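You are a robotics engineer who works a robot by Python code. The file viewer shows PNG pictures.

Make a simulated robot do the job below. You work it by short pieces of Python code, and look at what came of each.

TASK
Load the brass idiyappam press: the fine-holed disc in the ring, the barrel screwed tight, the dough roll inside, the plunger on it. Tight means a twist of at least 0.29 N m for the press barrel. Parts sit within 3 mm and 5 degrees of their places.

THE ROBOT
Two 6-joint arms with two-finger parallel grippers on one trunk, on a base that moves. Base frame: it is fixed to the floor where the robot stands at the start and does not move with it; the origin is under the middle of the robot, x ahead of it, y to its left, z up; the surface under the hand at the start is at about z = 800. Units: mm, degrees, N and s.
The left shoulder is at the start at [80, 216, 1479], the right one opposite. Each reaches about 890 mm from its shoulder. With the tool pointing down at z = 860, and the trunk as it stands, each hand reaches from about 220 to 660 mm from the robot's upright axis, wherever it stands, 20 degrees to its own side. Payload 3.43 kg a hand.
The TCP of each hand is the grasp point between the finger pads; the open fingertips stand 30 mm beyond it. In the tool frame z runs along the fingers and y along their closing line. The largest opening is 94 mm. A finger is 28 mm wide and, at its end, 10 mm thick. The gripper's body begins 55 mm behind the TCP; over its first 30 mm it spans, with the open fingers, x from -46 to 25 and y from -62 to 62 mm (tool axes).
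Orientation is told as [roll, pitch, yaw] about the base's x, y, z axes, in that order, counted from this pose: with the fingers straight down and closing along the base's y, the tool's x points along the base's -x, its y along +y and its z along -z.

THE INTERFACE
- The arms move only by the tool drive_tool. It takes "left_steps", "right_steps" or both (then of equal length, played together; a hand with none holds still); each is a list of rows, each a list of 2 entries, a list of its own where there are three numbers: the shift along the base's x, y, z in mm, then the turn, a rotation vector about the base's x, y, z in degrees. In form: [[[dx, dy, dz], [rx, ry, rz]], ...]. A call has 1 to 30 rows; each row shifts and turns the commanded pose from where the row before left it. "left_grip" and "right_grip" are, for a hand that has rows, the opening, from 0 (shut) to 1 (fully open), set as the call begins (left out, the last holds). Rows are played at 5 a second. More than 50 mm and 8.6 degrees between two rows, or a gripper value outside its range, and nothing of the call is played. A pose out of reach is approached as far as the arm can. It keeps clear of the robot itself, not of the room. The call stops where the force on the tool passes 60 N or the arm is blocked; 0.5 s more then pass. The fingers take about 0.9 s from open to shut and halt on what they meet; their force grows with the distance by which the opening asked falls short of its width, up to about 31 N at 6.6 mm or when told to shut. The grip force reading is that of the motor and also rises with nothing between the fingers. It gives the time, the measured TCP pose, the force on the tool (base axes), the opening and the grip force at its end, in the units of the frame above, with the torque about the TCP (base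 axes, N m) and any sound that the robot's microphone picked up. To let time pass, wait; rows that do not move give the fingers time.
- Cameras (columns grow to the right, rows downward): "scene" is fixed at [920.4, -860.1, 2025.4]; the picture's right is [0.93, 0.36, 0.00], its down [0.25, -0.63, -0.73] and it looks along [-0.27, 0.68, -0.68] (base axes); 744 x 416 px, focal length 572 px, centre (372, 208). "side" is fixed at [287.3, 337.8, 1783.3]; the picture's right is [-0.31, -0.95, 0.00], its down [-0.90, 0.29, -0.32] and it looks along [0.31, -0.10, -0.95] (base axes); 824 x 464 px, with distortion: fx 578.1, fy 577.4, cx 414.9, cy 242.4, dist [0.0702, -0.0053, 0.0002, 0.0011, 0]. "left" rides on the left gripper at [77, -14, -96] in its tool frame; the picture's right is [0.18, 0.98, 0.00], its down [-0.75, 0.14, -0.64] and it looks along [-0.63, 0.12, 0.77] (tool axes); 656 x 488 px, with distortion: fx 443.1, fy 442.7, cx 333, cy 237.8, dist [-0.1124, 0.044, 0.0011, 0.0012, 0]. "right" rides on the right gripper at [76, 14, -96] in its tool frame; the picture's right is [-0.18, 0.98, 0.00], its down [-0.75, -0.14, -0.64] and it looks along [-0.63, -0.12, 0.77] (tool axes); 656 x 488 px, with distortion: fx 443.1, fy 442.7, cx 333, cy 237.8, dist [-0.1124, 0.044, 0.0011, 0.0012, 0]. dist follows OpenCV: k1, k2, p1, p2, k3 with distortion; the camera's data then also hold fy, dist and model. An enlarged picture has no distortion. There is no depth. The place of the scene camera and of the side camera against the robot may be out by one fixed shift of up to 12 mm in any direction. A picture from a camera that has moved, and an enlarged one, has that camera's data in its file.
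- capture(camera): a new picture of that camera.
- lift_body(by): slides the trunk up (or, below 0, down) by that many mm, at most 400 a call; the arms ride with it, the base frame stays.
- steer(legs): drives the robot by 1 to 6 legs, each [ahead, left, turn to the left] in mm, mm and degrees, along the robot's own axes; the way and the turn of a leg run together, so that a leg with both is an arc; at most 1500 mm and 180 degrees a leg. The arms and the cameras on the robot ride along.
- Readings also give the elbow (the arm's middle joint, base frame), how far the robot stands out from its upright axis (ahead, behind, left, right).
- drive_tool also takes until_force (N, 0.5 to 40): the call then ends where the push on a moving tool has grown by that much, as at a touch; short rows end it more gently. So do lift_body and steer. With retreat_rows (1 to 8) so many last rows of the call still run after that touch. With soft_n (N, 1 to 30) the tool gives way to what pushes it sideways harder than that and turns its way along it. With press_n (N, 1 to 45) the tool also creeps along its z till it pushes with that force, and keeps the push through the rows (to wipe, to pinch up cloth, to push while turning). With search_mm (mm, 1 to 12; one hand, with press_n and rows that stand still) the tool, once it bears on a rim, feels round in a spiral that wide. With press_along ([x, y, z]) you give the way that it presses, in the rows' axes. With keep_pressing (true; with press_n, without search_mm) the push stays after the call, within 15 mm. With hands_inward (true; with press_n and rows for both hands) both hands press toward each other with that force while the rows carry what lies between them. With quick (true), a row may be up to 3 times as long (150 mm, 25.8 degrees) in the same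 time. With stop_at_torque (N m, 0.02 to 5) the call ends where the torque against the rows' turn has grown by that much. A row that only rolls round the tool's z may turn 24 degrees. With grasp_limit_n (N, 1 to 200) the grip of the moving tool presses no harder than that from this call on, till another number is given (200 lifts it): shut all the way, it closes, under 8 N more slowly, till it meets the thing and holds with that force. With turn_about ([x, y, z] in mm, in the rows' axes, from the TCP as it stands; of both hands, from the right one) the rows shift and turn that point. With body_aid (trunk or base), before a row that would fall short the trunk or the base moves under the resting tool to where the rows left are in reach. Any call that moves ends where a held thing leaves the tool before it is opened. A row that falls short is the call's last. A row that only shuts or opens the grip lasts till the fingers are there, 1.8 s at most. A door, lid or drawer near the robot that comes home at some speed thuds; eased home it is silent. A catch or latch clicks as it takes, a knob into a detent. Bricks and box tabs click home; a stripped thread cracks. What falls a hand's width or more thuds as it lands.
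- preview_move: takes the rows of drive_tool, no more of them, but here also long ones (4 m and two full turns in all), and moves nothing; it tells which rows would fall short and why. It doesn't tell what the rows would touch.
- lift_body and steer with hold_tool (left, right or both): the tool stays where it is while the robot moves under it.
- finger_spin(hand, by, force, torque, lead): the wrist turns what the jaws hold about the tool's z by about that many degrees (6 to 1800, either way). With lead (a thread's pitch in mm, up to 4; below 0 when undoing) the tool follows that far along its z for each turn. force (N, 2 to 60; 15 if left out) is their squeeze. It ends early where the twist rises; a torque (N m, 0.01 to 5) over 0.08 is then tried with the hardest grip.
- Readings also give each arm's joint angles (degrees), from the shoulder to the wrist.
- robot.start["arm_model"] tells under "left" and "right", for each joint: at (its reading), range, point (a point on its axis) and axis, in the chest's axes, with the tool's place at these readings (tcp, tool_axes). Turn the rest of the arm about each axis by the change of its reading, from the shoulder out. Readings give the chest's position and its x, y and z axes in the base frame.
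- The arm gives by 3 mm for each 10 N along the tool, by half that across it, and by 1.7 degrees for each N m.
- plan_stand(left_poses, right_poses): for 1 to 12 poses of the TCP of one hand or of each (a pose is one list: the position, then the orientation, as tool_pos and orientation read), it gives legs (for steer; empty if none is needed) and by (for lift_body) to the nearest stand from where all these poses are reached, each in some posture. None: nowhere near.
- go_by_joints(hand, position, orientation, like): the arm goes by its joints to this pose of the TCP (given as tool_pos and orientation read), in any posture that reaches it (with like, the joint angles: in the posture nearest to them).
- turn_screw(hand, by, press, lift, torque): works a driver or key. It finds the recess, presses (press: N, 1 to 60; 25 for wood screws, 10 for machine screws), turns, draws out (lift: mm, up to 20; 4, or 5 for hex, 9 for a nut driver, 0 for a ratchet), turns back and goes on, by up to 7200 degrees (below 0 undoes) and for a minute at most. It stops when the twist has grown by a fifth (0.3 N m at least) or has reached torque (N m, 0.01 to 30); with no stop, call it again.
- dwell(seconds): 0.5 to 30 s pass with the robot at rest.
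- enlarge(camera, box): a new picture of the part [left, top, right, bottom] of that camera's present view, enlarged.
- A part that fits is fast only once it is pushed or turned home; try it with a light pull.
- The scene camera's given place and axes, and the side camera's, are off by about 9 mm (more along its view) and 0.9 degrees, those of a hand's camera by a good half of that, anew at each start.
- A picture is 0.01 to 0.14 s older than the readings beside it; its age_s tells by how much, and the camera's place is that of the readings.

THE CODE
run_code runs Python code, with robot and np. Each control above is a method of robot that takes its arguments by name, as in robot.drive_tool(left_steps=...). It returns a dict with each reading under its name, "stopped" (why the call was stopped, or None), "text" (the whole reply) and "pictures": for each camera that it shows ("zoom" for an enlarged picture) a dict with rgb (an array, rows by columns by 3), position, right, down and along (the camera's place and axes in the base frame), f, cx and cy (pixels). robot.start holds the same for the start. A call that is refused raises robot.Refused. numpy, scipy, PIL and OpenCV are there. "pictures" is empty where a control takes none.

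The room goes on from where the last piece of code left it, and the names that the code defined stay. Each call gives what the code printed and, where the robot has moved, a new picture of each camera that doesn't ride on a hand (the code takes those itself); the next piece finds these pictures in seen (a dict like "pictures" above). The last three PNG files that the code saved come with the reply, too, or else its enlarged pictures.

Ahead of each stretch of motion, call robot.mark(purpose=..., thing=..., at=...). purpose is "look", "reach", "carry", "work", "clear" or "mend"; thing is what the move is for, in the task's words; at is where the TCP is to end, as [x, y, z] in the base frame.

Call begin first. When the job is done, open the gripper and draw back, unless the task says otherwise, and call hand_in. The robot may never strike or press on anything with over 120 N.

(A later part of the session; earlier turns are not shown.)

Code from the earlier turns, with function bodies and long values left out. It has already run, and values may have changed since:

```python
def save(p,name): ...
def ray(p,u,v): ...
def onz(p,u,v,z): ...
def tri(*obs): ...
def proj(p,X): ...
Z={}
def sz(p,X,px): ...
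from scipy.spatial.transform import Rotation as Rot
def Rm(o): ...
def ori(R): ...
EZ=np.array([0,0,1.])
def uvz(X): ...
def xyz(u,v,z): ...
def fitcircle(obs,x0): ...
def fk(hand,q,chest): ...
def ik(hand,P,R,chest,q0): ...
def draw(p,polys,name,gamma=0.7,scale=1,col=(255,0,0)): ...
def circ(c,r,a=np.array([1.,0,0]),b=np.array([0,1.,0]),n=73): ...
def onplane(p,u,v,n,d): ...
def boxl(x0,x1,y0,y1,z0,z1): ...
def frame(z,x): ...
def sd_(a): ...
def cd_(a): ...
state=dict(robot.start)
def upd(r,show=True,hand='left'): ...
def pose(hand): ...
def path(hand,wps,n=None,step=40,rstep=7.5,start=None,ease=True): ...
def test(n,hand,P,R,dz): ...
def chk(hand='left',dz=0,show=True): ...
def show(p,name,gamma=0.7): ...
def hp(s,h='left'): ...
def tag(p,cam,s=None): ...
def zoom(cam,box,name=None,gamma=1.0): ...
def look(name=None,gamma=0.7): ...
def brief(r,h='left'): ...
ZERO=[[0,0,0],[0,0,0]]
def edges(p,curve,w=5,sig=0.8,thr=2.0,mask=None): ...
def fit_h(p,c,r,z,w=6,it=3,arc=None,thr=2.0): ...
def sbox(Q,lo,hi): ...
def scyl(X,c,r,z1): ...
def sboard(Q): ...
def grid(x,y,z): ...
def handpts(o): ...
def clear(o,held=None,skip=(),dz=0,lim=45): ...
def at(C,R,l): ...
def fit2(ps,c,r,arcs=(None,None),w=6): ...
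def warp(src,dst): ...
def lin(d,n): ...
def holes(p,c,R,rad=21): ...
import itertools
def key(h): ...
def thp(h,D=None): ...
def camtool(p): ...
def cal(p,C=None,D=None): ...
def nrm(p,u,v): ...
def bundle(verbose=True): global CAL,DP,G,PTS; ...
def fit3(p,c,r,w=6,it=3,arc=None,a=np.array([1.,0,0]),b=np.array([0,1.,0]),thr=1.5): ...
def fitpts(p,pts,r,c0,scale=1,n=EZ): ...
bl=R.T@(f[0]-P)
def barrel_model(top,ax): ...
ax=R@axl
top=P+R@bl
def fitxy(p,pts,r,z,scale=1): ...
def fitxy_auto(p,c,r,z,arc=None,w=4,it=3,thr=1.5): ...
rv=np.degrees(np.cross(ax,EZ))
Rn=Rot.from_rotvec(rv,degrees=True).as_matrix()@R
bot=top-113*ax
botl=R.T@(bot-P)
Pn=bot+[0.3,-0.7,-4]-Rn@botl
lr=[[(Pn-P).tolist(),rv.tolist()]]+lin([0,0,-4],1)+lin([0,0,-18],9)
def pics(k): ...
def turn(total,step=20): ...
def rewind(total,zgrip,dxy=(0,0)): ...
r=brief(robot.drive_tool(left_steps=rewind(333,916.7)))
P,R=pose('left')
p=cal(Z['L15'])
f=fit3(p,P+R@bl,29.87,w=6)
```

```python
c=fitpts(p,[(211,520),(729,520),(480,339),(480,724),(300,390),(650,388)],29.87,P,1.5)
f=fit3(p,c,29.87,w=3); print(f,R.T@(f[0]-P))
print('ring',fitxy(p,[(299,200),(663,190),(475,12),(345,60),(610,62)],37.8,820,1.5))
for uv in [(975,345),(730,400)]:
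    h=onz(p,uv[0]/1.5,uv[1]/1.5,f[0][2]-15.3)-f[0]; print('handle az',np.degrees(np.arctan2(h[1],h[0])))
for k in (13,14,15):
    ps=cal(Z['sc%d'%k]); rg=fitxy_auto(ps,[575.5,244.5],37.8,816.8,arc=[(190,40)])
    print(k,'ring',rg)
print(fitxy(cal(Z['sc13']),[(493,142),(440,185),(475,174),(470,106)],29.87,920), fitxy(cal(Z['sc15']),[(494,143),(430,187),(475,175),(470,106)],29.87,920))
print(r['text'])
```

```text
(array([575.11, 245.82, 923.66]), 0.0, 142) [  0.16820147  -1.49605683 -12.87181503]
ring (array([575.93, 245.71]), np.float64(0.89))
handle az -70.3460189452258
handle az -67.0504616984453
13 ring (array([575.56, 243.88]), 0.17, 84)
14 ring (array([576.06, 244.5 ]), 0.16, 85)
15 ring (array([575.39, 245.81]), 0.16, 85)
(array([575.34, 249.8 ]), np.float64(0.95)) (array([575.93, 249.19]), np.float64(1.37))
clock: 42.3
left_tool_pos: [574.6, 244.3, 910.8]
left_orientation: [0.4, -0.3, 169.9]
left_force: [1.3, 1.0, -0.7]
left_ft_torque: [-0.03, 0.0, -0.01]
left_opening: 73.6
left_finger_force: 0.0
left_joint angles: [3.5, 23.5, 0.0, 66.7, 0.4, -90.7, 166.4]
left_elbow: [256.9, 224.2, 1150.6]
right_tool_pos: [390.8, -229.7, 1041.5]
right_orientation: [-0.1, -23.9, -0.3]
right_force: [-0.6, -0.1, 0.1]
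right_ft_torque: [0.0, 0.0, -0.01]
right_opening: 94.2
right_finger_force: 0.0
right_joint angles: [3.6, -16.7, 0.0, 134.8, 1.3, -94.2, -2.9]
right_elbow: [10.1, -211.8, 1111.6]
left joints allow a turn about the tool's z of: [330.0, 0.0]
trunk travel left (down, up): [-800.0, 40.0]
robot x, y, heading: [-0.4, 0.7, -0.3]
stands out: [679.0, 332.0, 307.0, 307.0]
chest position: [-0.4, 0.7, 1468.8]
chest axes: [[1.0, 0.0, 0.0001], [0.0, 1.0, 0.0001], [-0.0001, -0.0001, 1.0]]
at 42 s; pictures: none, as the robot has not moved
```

```python
robot.mark(purpose='mend',thing='press barrel',at=[575,246,916])
r=brief(robot.drive_tool(left_steps=[[[0.5,1.5,6],[-0.3,0.2,-8.5]]]))
r=brief(robot.drive_tool(left_steps=[ZERO],left_grip=0))
look(); Z['L16']=zoom('left',[100,0,560,342]); P,R=pose('left'); p=cal(Z['L16']); ST16=dict(state)
f=fit3(p,[P[0],P[1],923.7],29.87,w=7); print(f,R.T@(f[0]-P)); draw(p,[circ(f[0],29.87),circ(f[0]-[0,0,101],29.87)],'a.png',scale=1.5)
Z['sc16']=zoom('scene',[330,190,454,260],'c.png',0.6)
```

```text
t 43.0 stop None P [575.  244.9 917.9] uvz [613.4 120.  917.9] ori [0.5, -0.3, 161.6] F [-0.2, 0.0, -0.5] T [0.0, -0.03, -0.04] open 73.4 gf 0.0 q [3.6, 23.5, 0.0, 68.0, 0.3, -92.0, 157.9]
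t 44.1 stop None P [574.5 245.7 916.6] uvz [613.  120.9 916.6] ori [0.6, -0.3, 161.3] F [-0.7, 0.4, -0.5] T [-0.02, -0.02, 0.06] open 60.2 gf 31.6 q [3.6, 23.6, 0.0, 67.7, 0.3, -91.9, 157.9]
(array([574.37, 245.87, 923.58]), 0.04, 139) [-0.21418614 -0.0462572  -6.9798413 ]
at 44 s; pictures: scene, side, a.png, c.png
```

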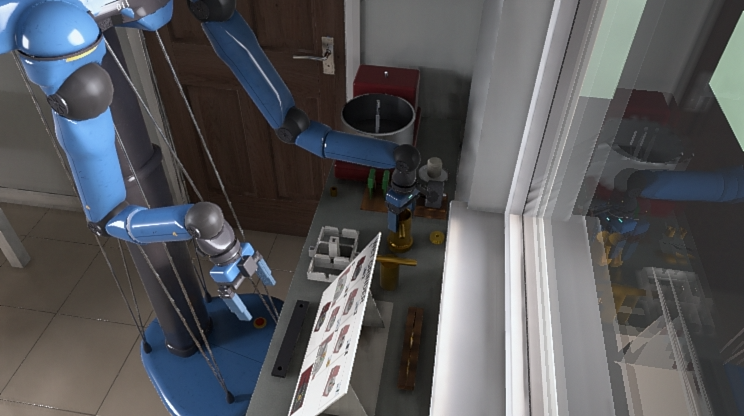

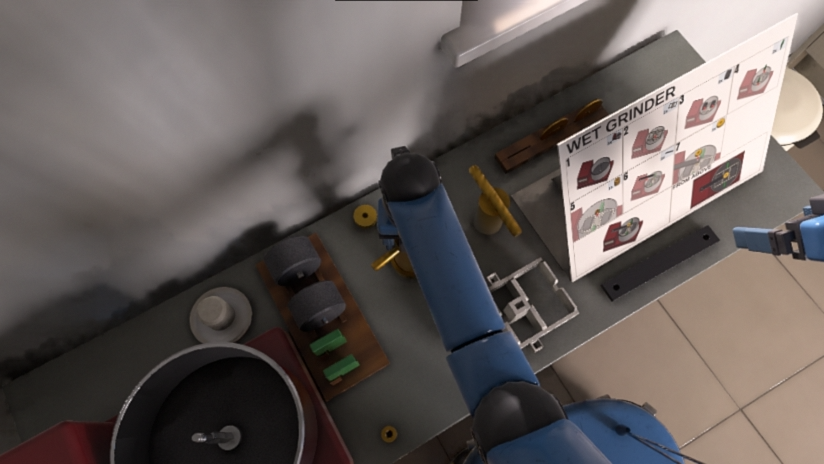

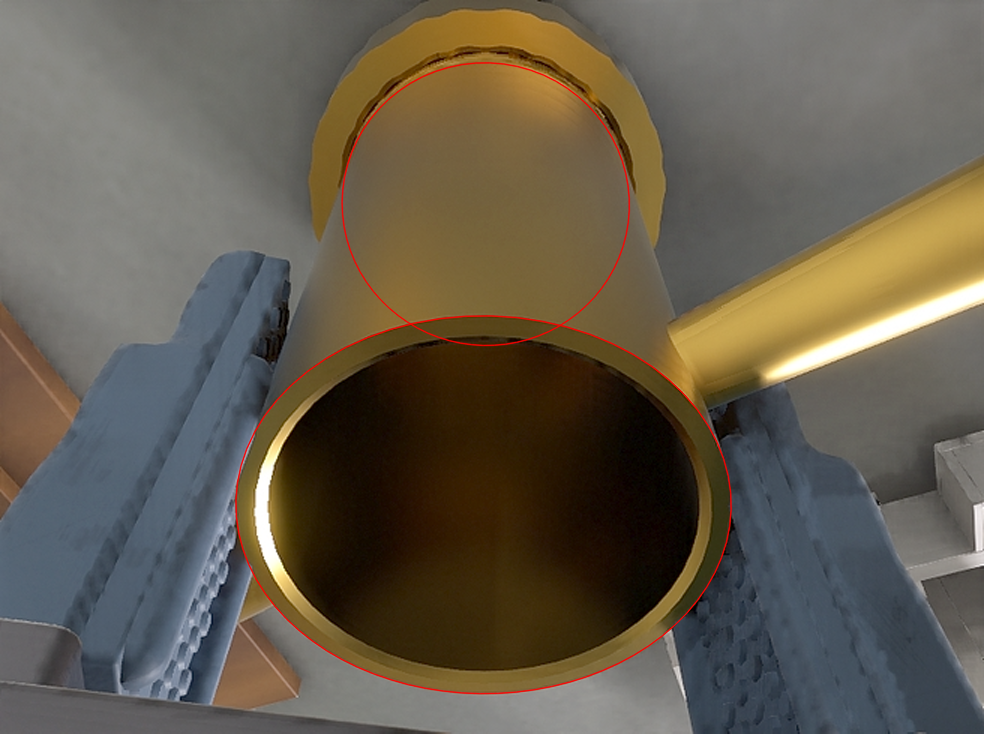

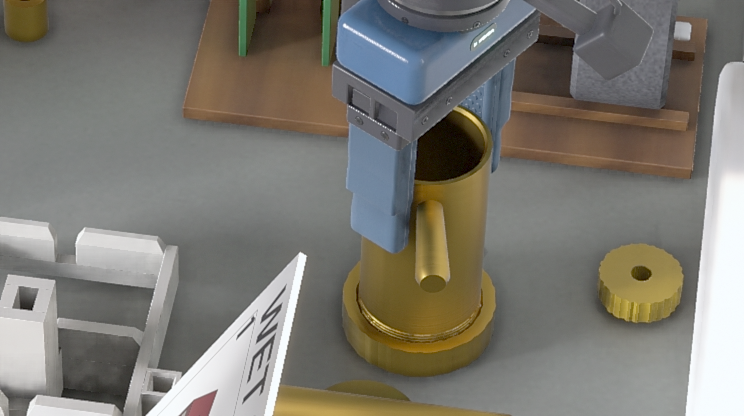

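```python
robot.mark(purpose='work',thing='press barrel',at=[575,246,914])
r=brief(robot.drive_tool(left_steps=turn(-324,18),press_n=10,stop_at_torque=0.45))
pics(17); ST17=dict(state)
```

```text
t 48.3 stop None P [576.2 244.8 915.1] uvz [614.5 119.7 915.1] ori [0.5, -0.4, -162.3] F [1.1, 0.1, 8.5] T [0.25, 0.23, 0.04] open 60.2 gf 30.9 q [3.7, 23.7, 0.0, 67.1, 0.6, -91.1, -166.1]
at 48 s; pictures: scene, side, a.png, b.png, c.png
```

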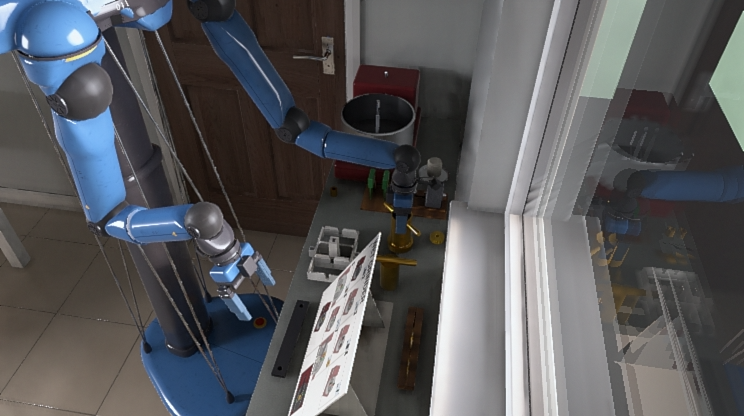

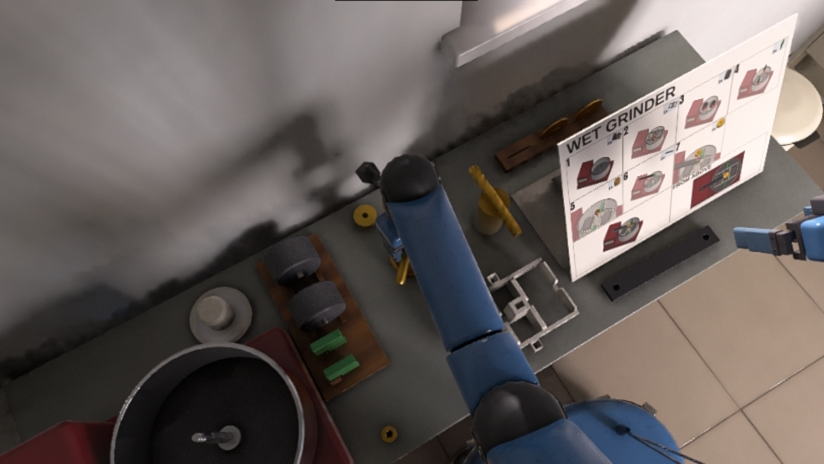

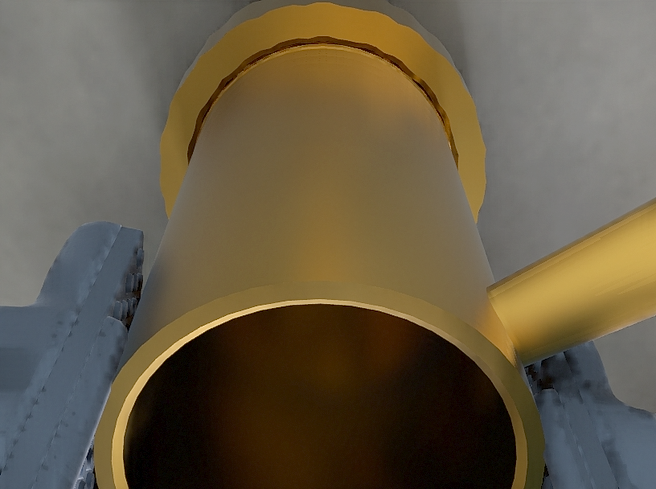

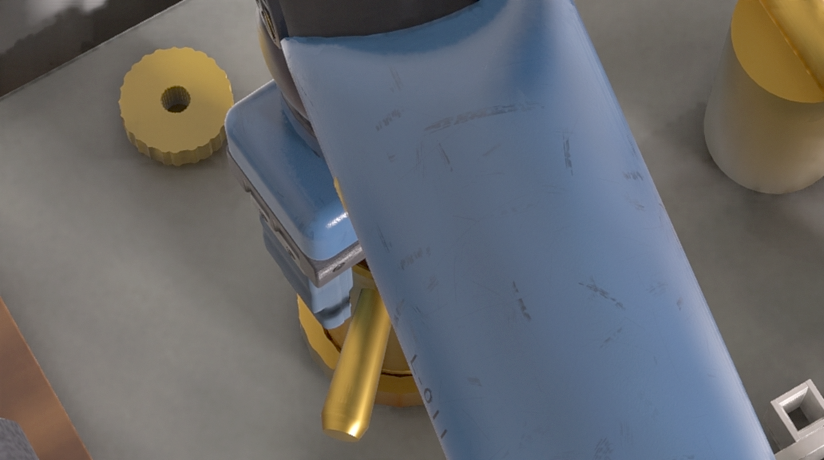

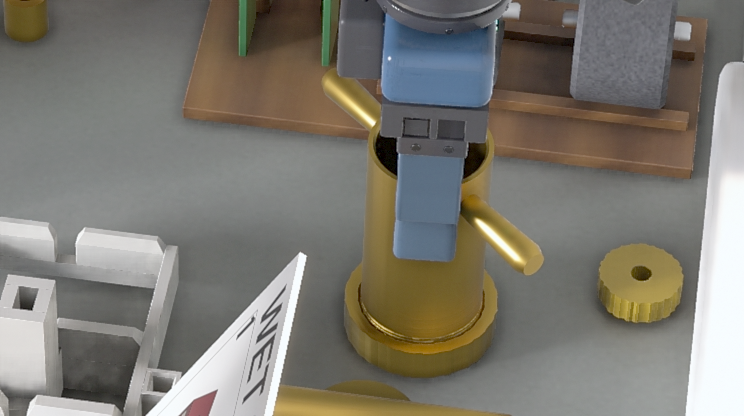

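```python
def barrel_top(z0,name='a.png'):
    look(); p=cal(zoom('left',[100,0,560,342])); P,R=pose('left'); best=None
    for dx,dy,dz in itertools.product((-1.5,0,1.5),(-1.5,0,1.5),(0,)):
        try: f=fit3(p,[BXY[0]+dx,BXY[1]+dy,z0+dz],29.87,w=5)
        except Exception: continue
        if abs(f[0][2]-z0)<3.5 and (best is None or f[2]/(f[1]+.03)>best[2]/(best[1]+.03)): best=f
    print('barrel top',best,'in tool',(R.T@(best[0]-P)).round(2))
    if name: draw(p,[circ(best[0],29.87),circ(best[0]-[0,0,101],29.87)],name,scale=1.5)
    return best[0]
BXY=np.array([576,245.3])
r=brief(robot.drive_tool(left_steps=[ZERO],left_grip=0.8))
r=brief(robot.drive_tool(left_steps=[[[0,0,23],[-0.25,0.2,0]]]*2))
bt=barrel_top(922)
Z['sc18']=zoom('scene',[330,180,454,250],'c.png',0.6)
```

```text
t 50.0 stop None P [576.5 244.8 914.8] uvz [614.8 119.6 914.8] ori [0.4, -0.4, -162.3] F [0.4, -0.5, -0.4] T [0.02, -0.05, -0.02] open 74.9 gf 0.1 q [3.7, 23.7, 0.0, 67.2, 0.5, -91.2, -166.0]
t 50.9 stop None P [573.  245.5 955.4] uvz [611.5 121.  955.4] ori [1.0, -0.9, -162.9] F [0.3, -0.4, -0.6] T [0.0, -0.01, 0.01] open 74.9 gf 0.1 q [3.9, 23.2, 0.0, 75.5, 1.2, -99.2, -166.5]
barrel top (array([575.05, 245.87, 921.43]), 0.01, 144) in tool [ 2.6  -0.34 33.93]
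at 51 s; pictures: scene, side, a.png, c.png
```

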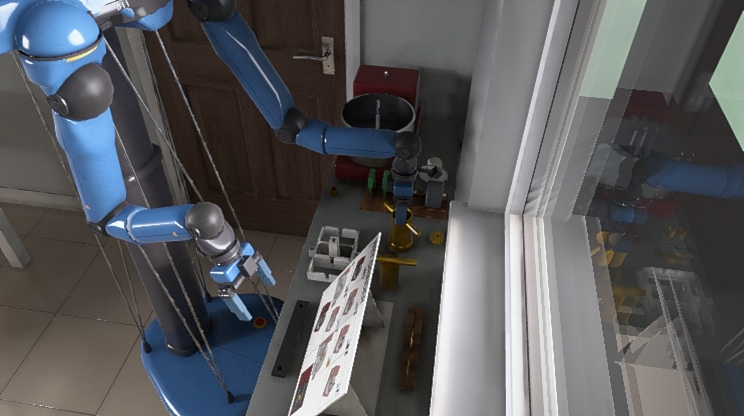

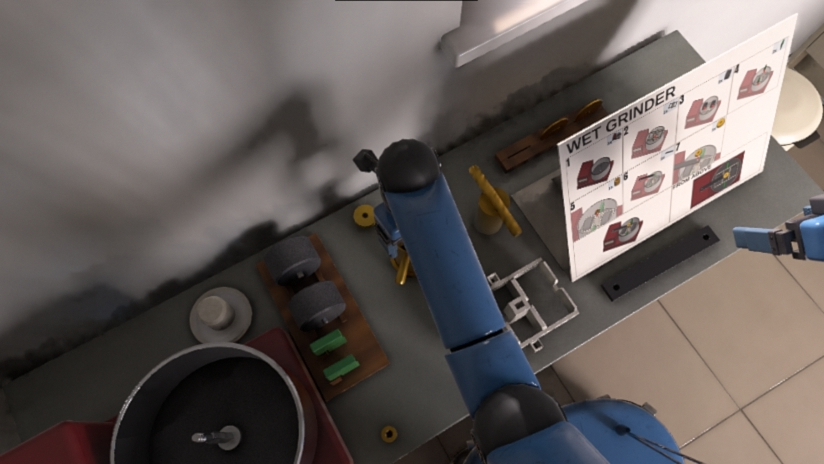

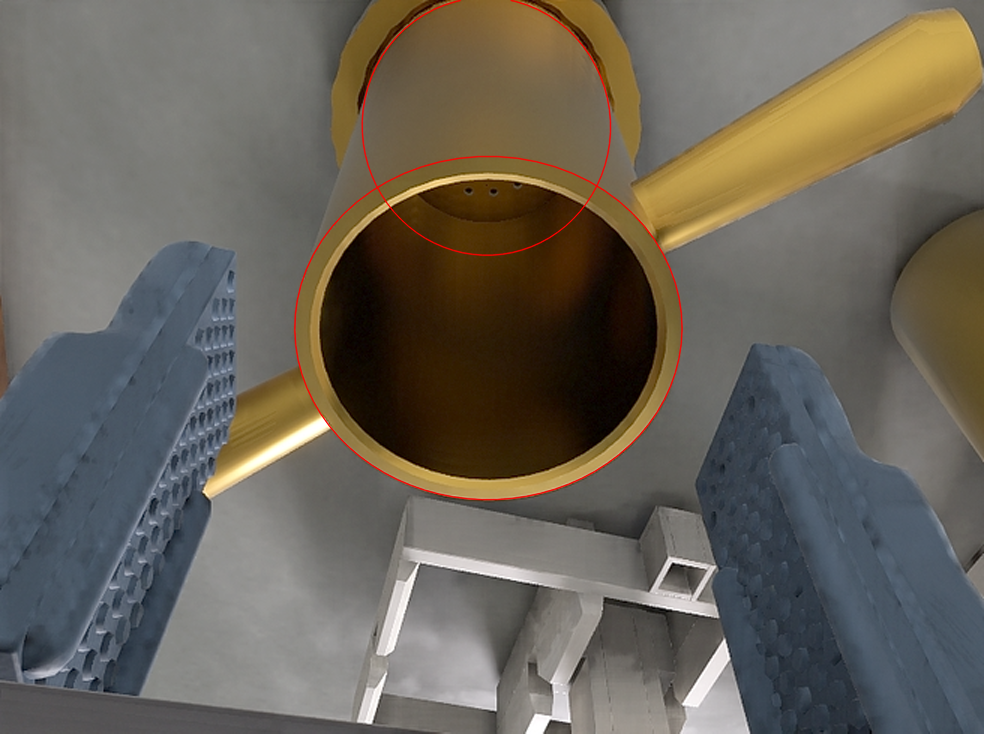

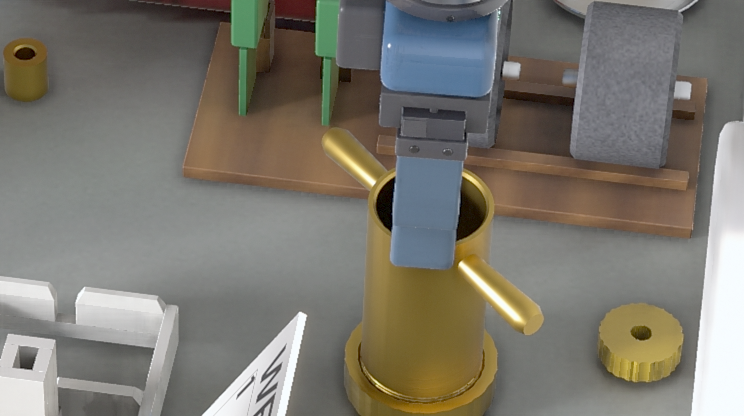

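```python
def rewind2(yaw_to,bt,dz=-6.5):
    P,R=pose('left'); y0=state['left_orientation'][2]; total=(yaw_to-y0)%360
    rv=(Rot.from_matrix(Rm([0,0,y0+8]))*Rot.from_matrix(R).inv()).as_rotvec(degrees=True)
    n=int(np.ceil((total-25)/23.5)); down=bt[2]+dz-P[2]
    return [[[bt[0]-P[0],bt[1]-P[1],0],rv.tolist()]]+[[[0,0,0],[0,0,(total-25)/n]]]*n+[[[0,0,down/2],[0,0,8.5]]]*2
r=brief(robot.drive_tool(left_steps=rewind2(171,bt)))
BXY=bt[:2]; bt=barrel_top(921.4)
Z['sc19']=zoom('scene',[330,190,454,260],'c.png',0.6)
```

```text
t 54.7 stop None P [576.2 247.8 916. ] uvz [615.1 122.6 916. ] ori [0.2, -0.1, 171.5] F [-0.3, -0.4, -0.3] T [0.0, 0.02, -0.02] open 74.9 gf 0.1 q [3.7, 23.7, 0.0, 67.5, 0.2, -91.4, 167.8]
barrel top (array([574.98, 245.9 , 921.45]), 0.0, 138) in tool [-0.94  2.08 -5.44]
at 55 s; pictures: scene, side, a.png, c.png
```

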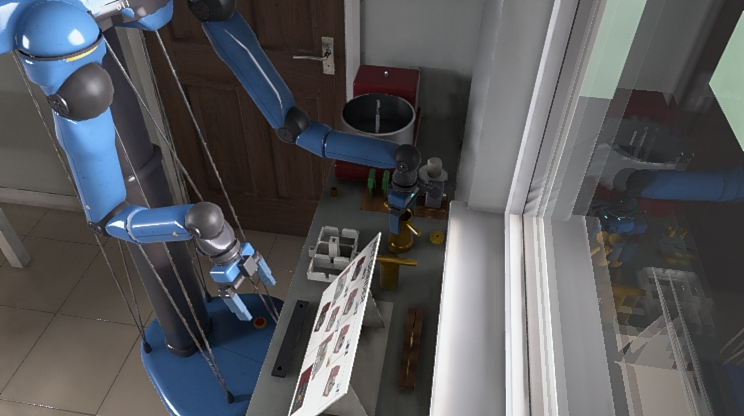

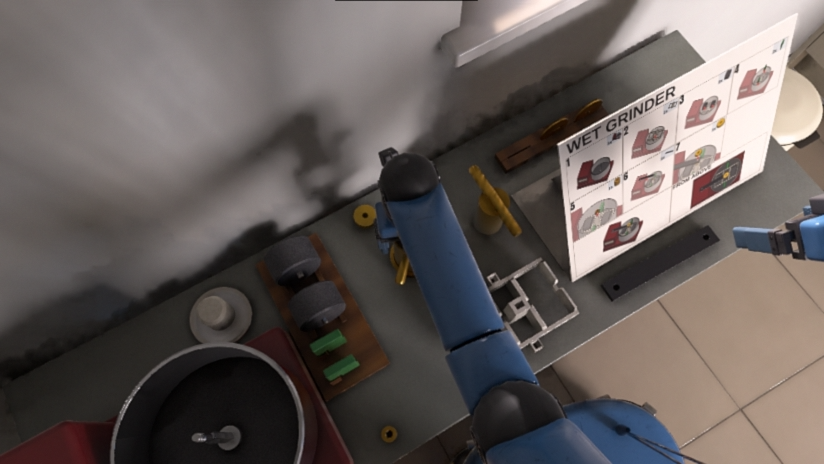

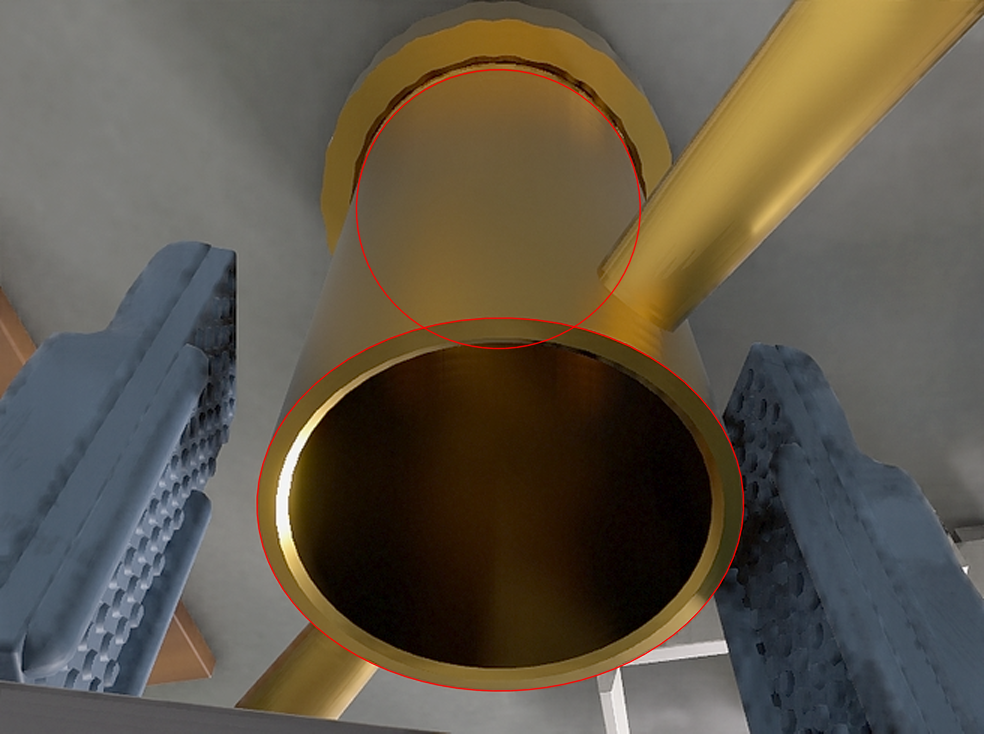

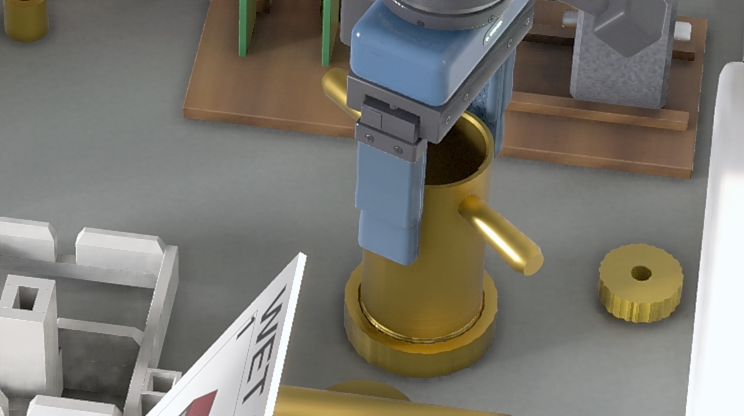

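```python
r=brief(robot.drive_tool(left_steps=[[[-1.2,-1.9,0],[0,0,0]],ZERO,ZERO],left_grip=0))
bt=barrel_top(921.4,None)
r=brief(robot.drive_tool(left_steps=turn(-333,16),press_n=12,stop_at_torque=0.16))
pics(20); ST20=dict(state)
```

```text
t 55.8 stop None P [575.1 245.1 917.9] uvz [613.5 120.2 917.9] ori [0.4, -0.1, 171.1] F [-1.3, 0.0, 1.6] T [0.02, 0.02, -0.02] open 60.1 gf 30.6 q [3.5, 23.5, 0.0, 67.8, 0.3, -91.6, 167.6]
barrel top (array([575.14, 245.22, 923.07]), 0.03, 129) in tool [ 0.01 -0.09 -5.17]
t 60.6 stop None P [574.9 244.9 914.9] uvz [613.3 120.  914.9] ori [0.3, -0.1, -161.4] F [-1.0, 1.6, 11.7] T [-0.08, 0.22, 0.04] open 60.1 gf 30.8 q [3.6, 23.8, 0.0, 67.0, 0.4, -90.9, -165.0]
at 61 s; pictures: scene, side, a.png, b.png, c.png
```

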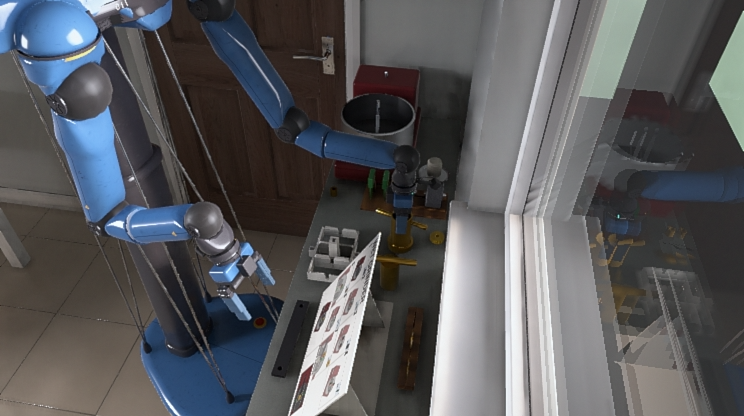

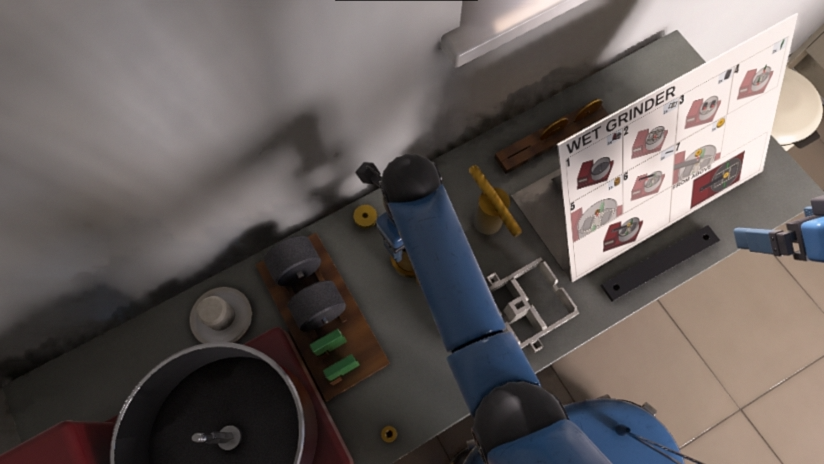

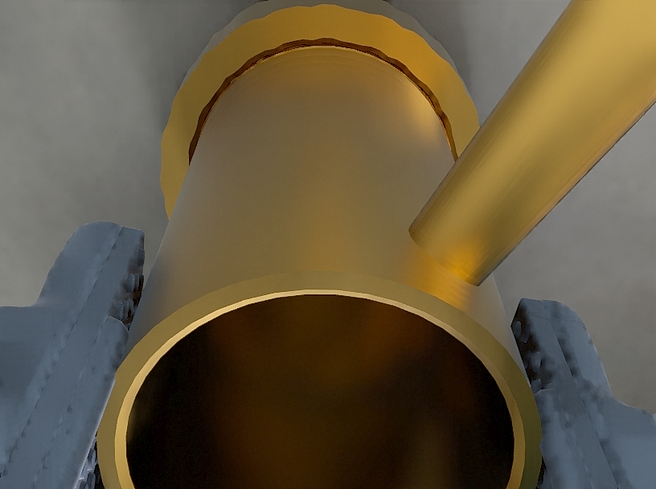

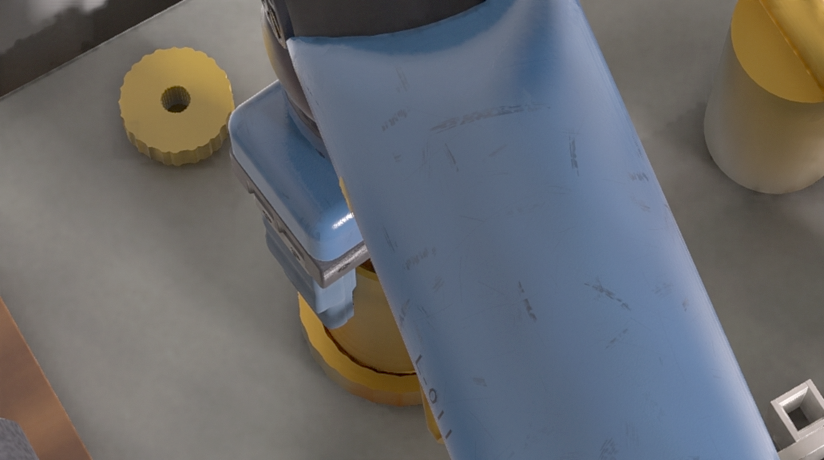

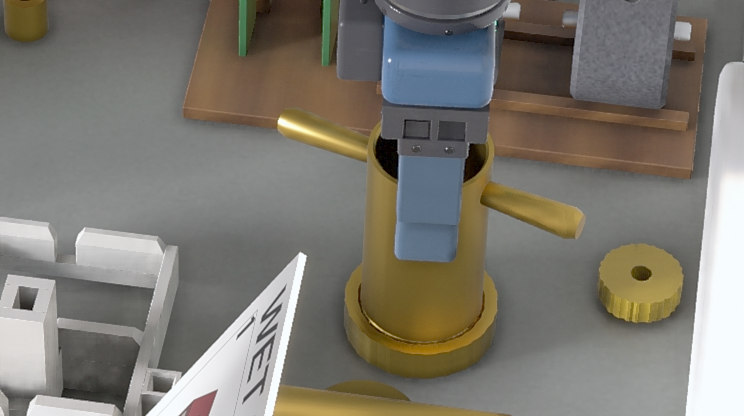

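```python
r=brief(robot.drive_tool(left_steps=[ZERO],left_grip=0.8))
r=brief(robot.drive_tool(left_steps=[[[0,0,23],[0,0,0]]]*2))
BXY=np.array([575,245.]); bt=barrel_top(920,None)
assert pose('left')[0][2]-30>bt[2]-2
r=brief(robot.drive_tool(left_steps=rewind2(170,bt)))
BXY=bt[:2]; bt=barrel_top(920)
Z['sc21']=zoom('scene',[330,190,454,260],'c.png',0.6)
```

```text
t 62.6 stop None P [575.2 245.  914.6] uvz [613.6 120.1 914.6] ori [0.3, -0.1, -161.5] F [0.1, 0.0, -0.6] T [0.02, 0.04, 0.03] open 74.8 gf 0.0 q [3.5, 23.5, 0.0, 67.5, 0.3, -91.1, -165.1]
t 63.6 stop None P [574.4 242.8 954.8] uvz [612.3 118.1 954.8] ori [0.3, -0.1, -161.5] F [0.5, -0.5, -0.5] T [0.0, 0.0, -0.02] open 74.8 gf 0.1 q [3.5, 23.2, 0.0, 75.4, 0.3, -98.6, -165.0]
barrel top (array([574.7 , 243.63, 919.6 ]), 0.0, 145) in tool [ 0.61 -0.88 35.19]
t 67.4 stop None P [574.7 245.5 912.1] uvz [613.2 120.6 912.1] ori [-0.1, 0.0, 169.9] F [-0.7, -0.8, 0.0] T [0.0, -0.02, 0.01] open 74.8 gf 0.0 q [3.4, 23.4, 0.0, 67.3, -0.1, -90.7, 166.4]
barrel top (array([575.04, 244.96, 919.95]), 0.0, 141) in tool [ 0.43  0.46 -7.85]
at 67 s; pictures: scene, side, a.png, c.png
```

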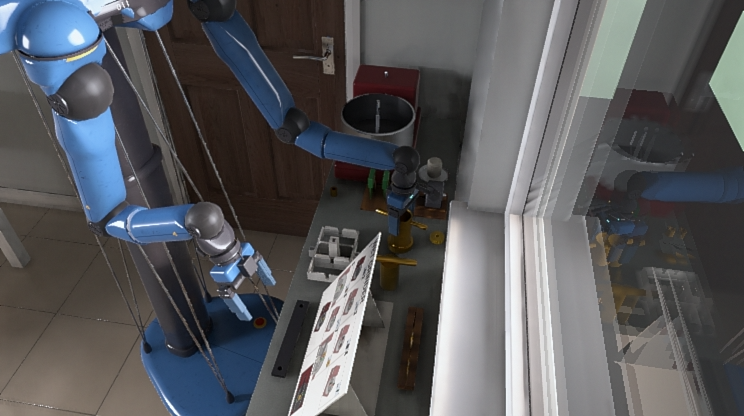

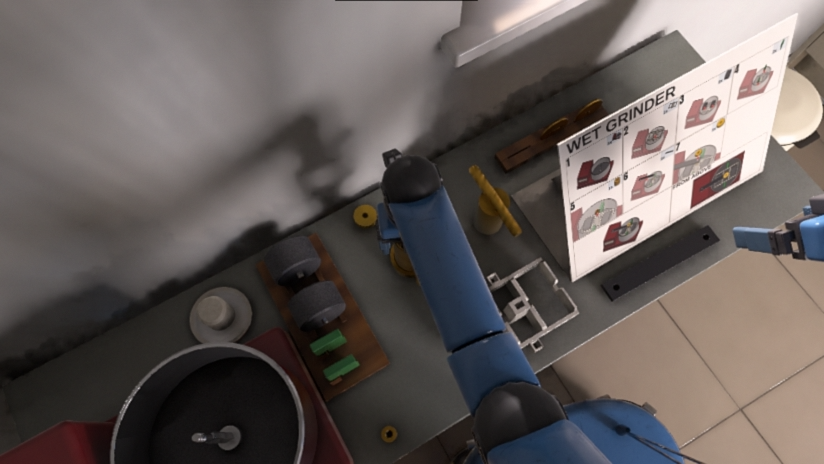

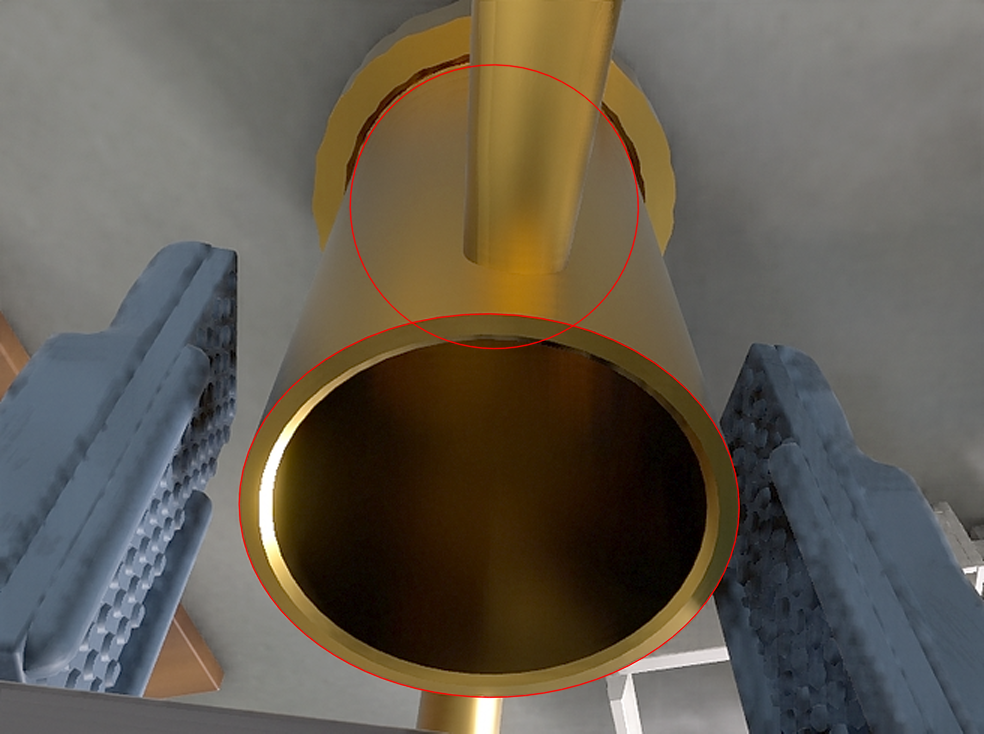

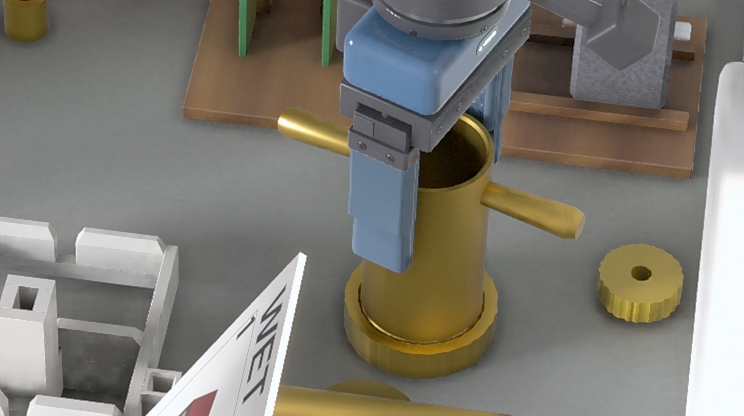

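```python
r=brief(robot.drive_tool(left_steps=[ZERO],left_grip=0))
r=brief(robot.drive_tool(left_steps=turn(-290,10),press_n=18,stop_at_torque=0.16))
pics(22); ST22=dict(state)
```

```text
t 68.5 stop None P [574.9 245.4 912.3] uvz [613.4 120.5 912.3] ori [-0.3, 0.0, 169.7] F [2.7, 0.2, 0.9] T [0.07, 0.0, -0.04] open 60.1 gf 30.9 q [3.3, 23.4, 0.0, 67.3, -0.3, -90.8, 166.4]
t 73.7 stop stopped in row 24 (left hand): the torque grew by the amount asked; the commanded pose is now the measured one P [575.8 245.5 912.1] uvz [614.3 120.4 912.1] ori [-0.1, 0.0, -47.6] F [-0.8, -1.9, 3.1] T [0.02, -0.06, 0.01] open 60.1 gf 31.3 q [3.5, 23.7, 0.0, 66.6, 0.1, -90.4, -51.0]
  >> stopped in row 24 (left hand): the torque grew by the amount asked; the commanded pose is now the measured one
at 74 s; pictures: scene, side, a.png, b.png, c.png
```

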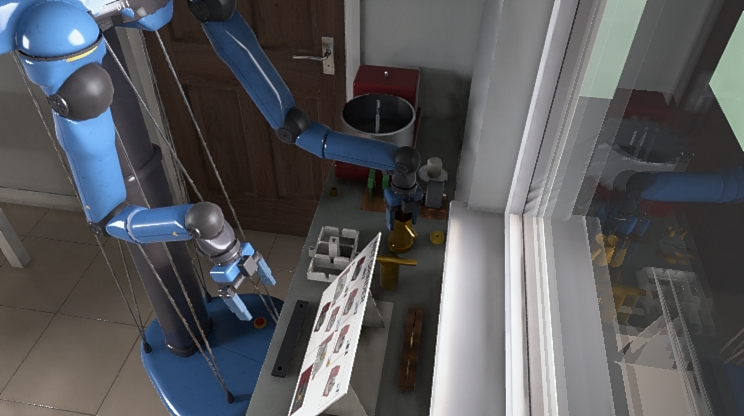

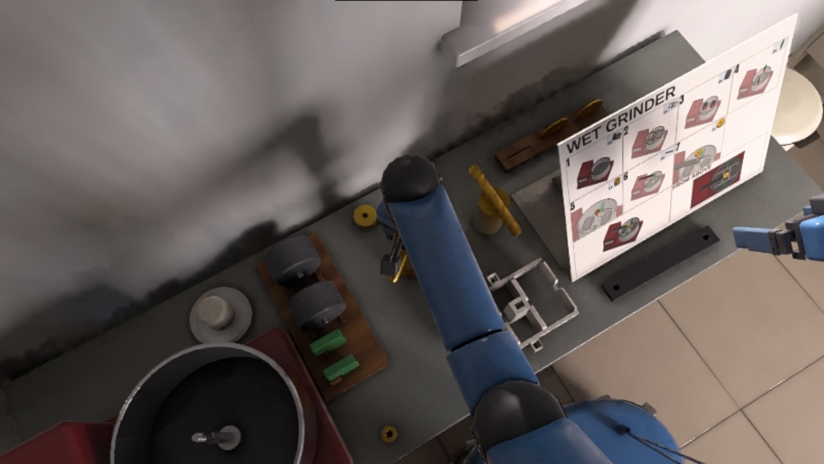

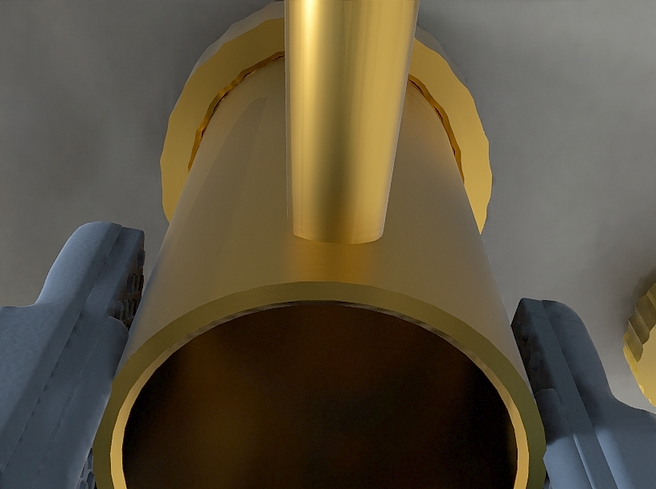

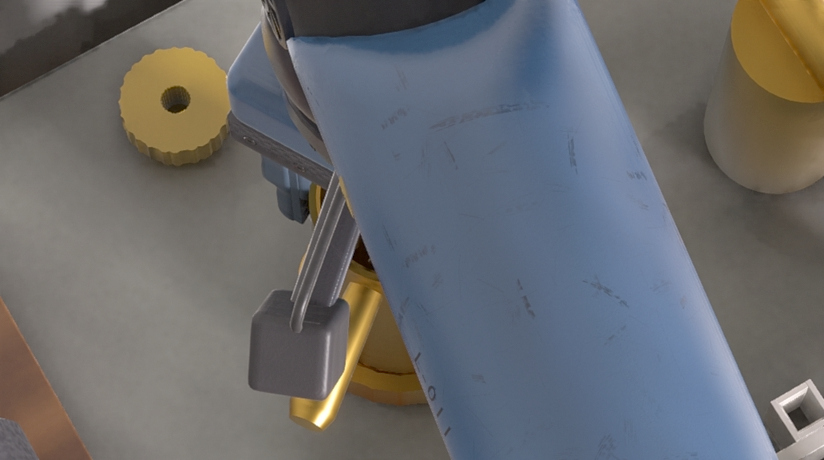

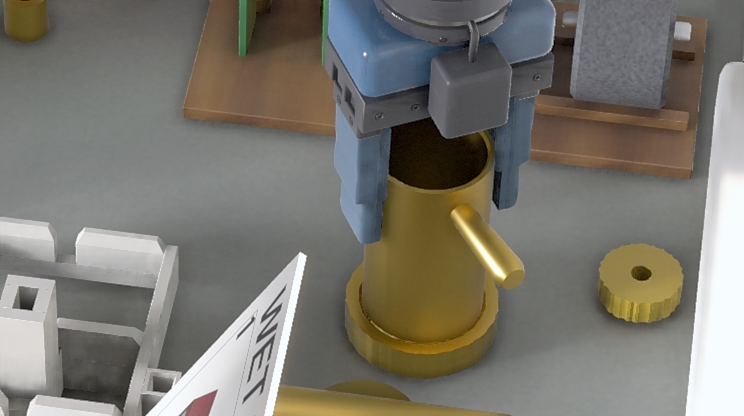

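```python
r=brief(robot.drive_tool(left_steps=[ZERO]*3+[[[0,0,0],[0,0,-2.5]]]*22,press_n=32,stop_at_torque=0.48))
pics(23); ST23=dict(state)
```

```text
t 78.8 stop stopped in row 14 (left hand): the torque grew by the amount asked; the commanded pose is now the measured one P [581.4 245.7 891.5] uvz [619.8 119.5 891.5] ori [0.0, 0.1, -71.6] F [-0.8, 0.1, 3.0] T [-0.06, 0.26, 0.0] open 60.0 gf 30.8 q [3.4, 25.2, 0.0, 60.8, -0.1, -86.0, -75.0]
  >> stopped in row 14 (left hand): the torque grew by the amount asked; the commanded pose is now the measured one
at 79 s; pictures: scene, side, a.png, b.png, c.png
```

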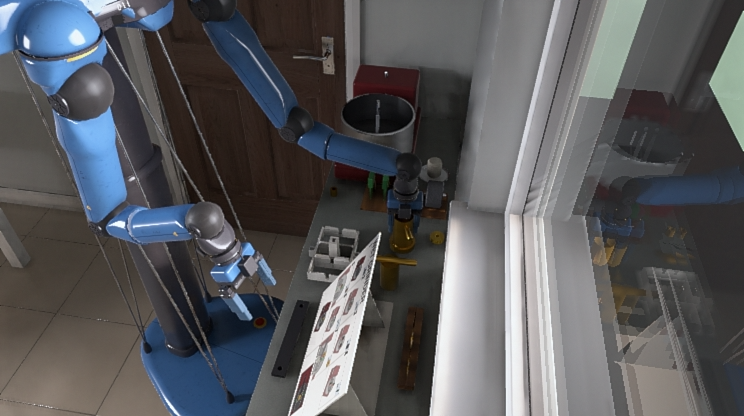

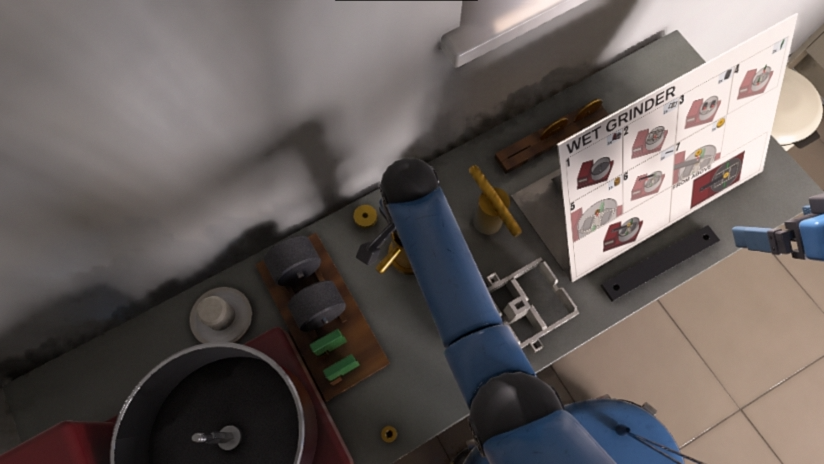

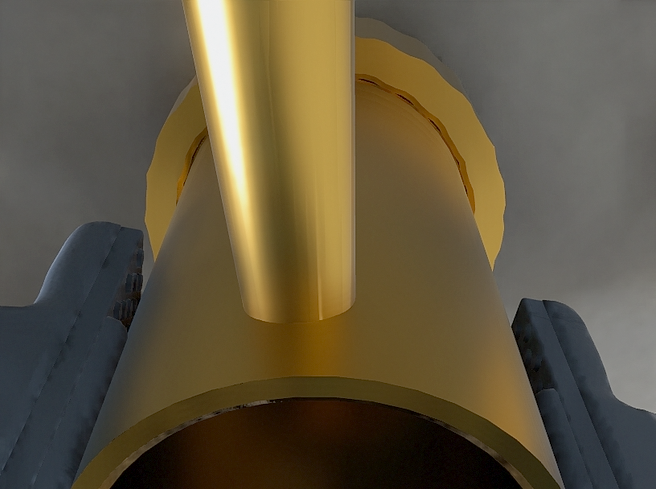

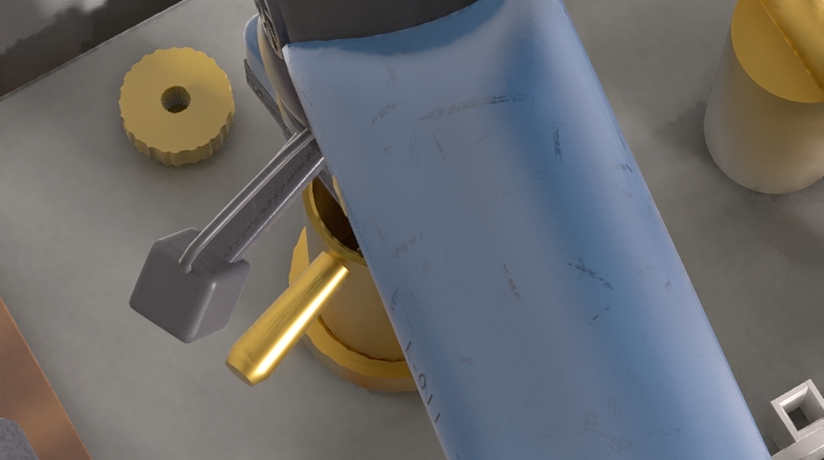

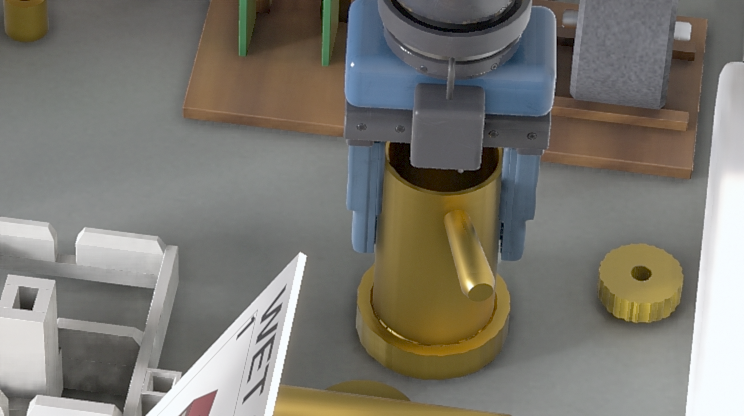

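```python
def flute_phase(p,c,arc,z=816.8):
    c=fitxy_auto(p,c,37.8,z,arc=arc,w=6)[0]
    an=np.linspace(0,360,721); m=np.any([((an-a0)%360)<=((a1-a0)%360) for a0,a1 in arc],axis=0)
    E=edges(p,circ([*c,z],37.8,n=721),w=2.8,mask=m,thr=1.0); Q=np.array([onz(p,*e,z) for e in E])[:,:2]-c
    th_=np.arctan2(Q[:,1],Q[:,0]); rr_=np.hypot(*Q.T)-37.8
    out=[]
    for N in (24,):
        zc=np.mean((rr_-rr_.mean())*np.exp(1j*N*th_)); out.append((N,round(2*abs(zc),2),round(float(np.degrees(np.angle(zc))/N%(360/N)),1)))
    amp=[abs(np.mean((rr_-rr_.mean())*np.exp(1j*N*th_))) for N in range(12,45)]
    return c,out,12+int(np.argmax(amp))
print('sd10',flute_phase(cal(Z['sd10']),[574.8,244],[(0,359)]))
for k,c in ((10,[574.6,244.1]),(13,[575.5,244]),(14,[576,244.5]),(15,[575.4,245.8]),(17,[576.5,245]),(20,[576.5,245]),(21,[576.5,245]),(22,[577,245]),(23,[583,246])):
    print(k,flute_phase(cal(Z['sc%d'%k]),c,[(190,40)]))
for k,uv,c in ((21,(574,222),[576.5,245]),(22,(513,277),[577,245]),(23,(481,290),[583,246])):
    c=fitxy_auto(cal(Z['sc%d'%k]),c,37.8,816.8,arc=[(190,40)],w=6)[0]
    o,d=ray(cal(Z['sc%d'%k]),*uv); ts=np.linspace(1500,1700,2001); Xs=o+np.outer(ts,d); e=np.abs(np.hypot(Xs[:,0]-c[0],Xs[:,1]-c[1])-78.3)+0.5*np.abs(Xs[:,2]-901); X=Xs[e.argmin()]
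    print(k,X.round(1),np.degrees(np.arctan2(X[1]-c[1],X[0]-c[0])).round(1))
```

```text
sd10 (array([574.85, 244.04]), [(24, np.float64(0.19), 13.5)], 24)
10 (array([574.57, 243.92]), [(24, np.float64(0.18), 13.8)], 24)
13 (array([575.57, 243.88]), [(24, np.float64(0.19), 13.4)], 24)
14 (array([576.07, 244.5 ]), [(24, np.float64(0.14), 10.9)], 24)
15 (array([575.39, 245.81]), [(24, np.float64(0.19), 13.1)], 24)
17 (array([576.42, 245.56]), [(24, np.float64(0.2), 11.7)], 24)
20 (array([576.61, 245.08]), [(24, np.float64(0.15), 11.0)], 24)
21 (array([576.63, 245.1 ]), [(24, np.float64(0.17), 11.1)], 24)
22 (array([576.96, 245.45]), [(24, np.float64(0.19), 12.0)], 24)
23 (array([582.53, 246.52]), [(24, np.float64(0.16), 12.3)], 25)
21 [650.4 242.1 901. ] -2.3
22 [636.1 194.2 903.9] -40.9
23 [625.1 180.8 903.6] -57.1
at 79 s; pictures: none, as the robot has not moved
```

```python
r=brief(robot.drive_tool(left_steps=[ZERO]+[[[0,0,0],[0,0,-1.5]]]*4+[ZERO]*2,press_n=26,stop_at_torque=0.6))
print(r['text'])
pics(24); ST24=dict(state)
print(flute_phase(cal(Z['sc24']),[583,246.5],[(190,40)]))
```

```text
t 81.2 stop None P [582.8 246.5 890.6] uvz [621.3 119.9 890.6] ori [0.1, 0.1, -76.7] F [-1.2, -0.5, 26.4] T [0.04, 0.14, 0.43] open 60.4 gf 31.1 q [3.5, 26.4, 0.0, 58.1, 0.0, -84.6, -80.2]
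clock: 81.2
left_tool_pos: [582.8, 246.5, 890.6]
left_orientation: [0.1, 0.1, -76.7]
left_force: [-1.2, -0.5, 26.4]
left_mean force: [-2.53, -0.71, 25.87]
left_ft_torque: [0.04, 0.14, 0.43]
left_opening: 60.4
left_finger_force: 31.1
left_joint angles: [3.5, 26.4, 0.0, 58.1, 0.0, -84.6, -80.2]
left_elbow: [276.2, 229.3, 1158.4]
right_tool_pos: [387.8, -232.2, 1039.9]
right_orientation: [0.1, -24.1, -0.2]
right_force: [-0.8, 0.2, 0.8]
right_mean force: [0.13, 0.0, 0.23]
right_ft_torque: [0.01, 0.03, -0.01]
right_opening: 94.2
right_finger_force: 0.0
right_joint angles: [3.6, -16.7, 0.0, 134.8, 1.3, -94.2, -2.9]
right_elbow: [9.8, -210.7, 1111.4]
left joints allow a turn about the tool's z of: [90.0, -250.0]
trunk travel left (down, up): [-800.0, 40.0]
robot x, y, heading: [-0.4, 0.7, -0.3]
stands out: [635.0, 332.0, 345.0, 307.0]
chest position: [-4.7, -1.9, 1468.1]
chest axes: [[1.0, 0.0, 0.0031], [0.0, 1.0, 0.0013], [-0.0031, -0.0013, 1.0]]
(array([583.74, 246.27]), [(24, np.float64(0.16), 7.1)], 24)
at 81 s; pictures: scene, side, a.png, b.png, c.png
```

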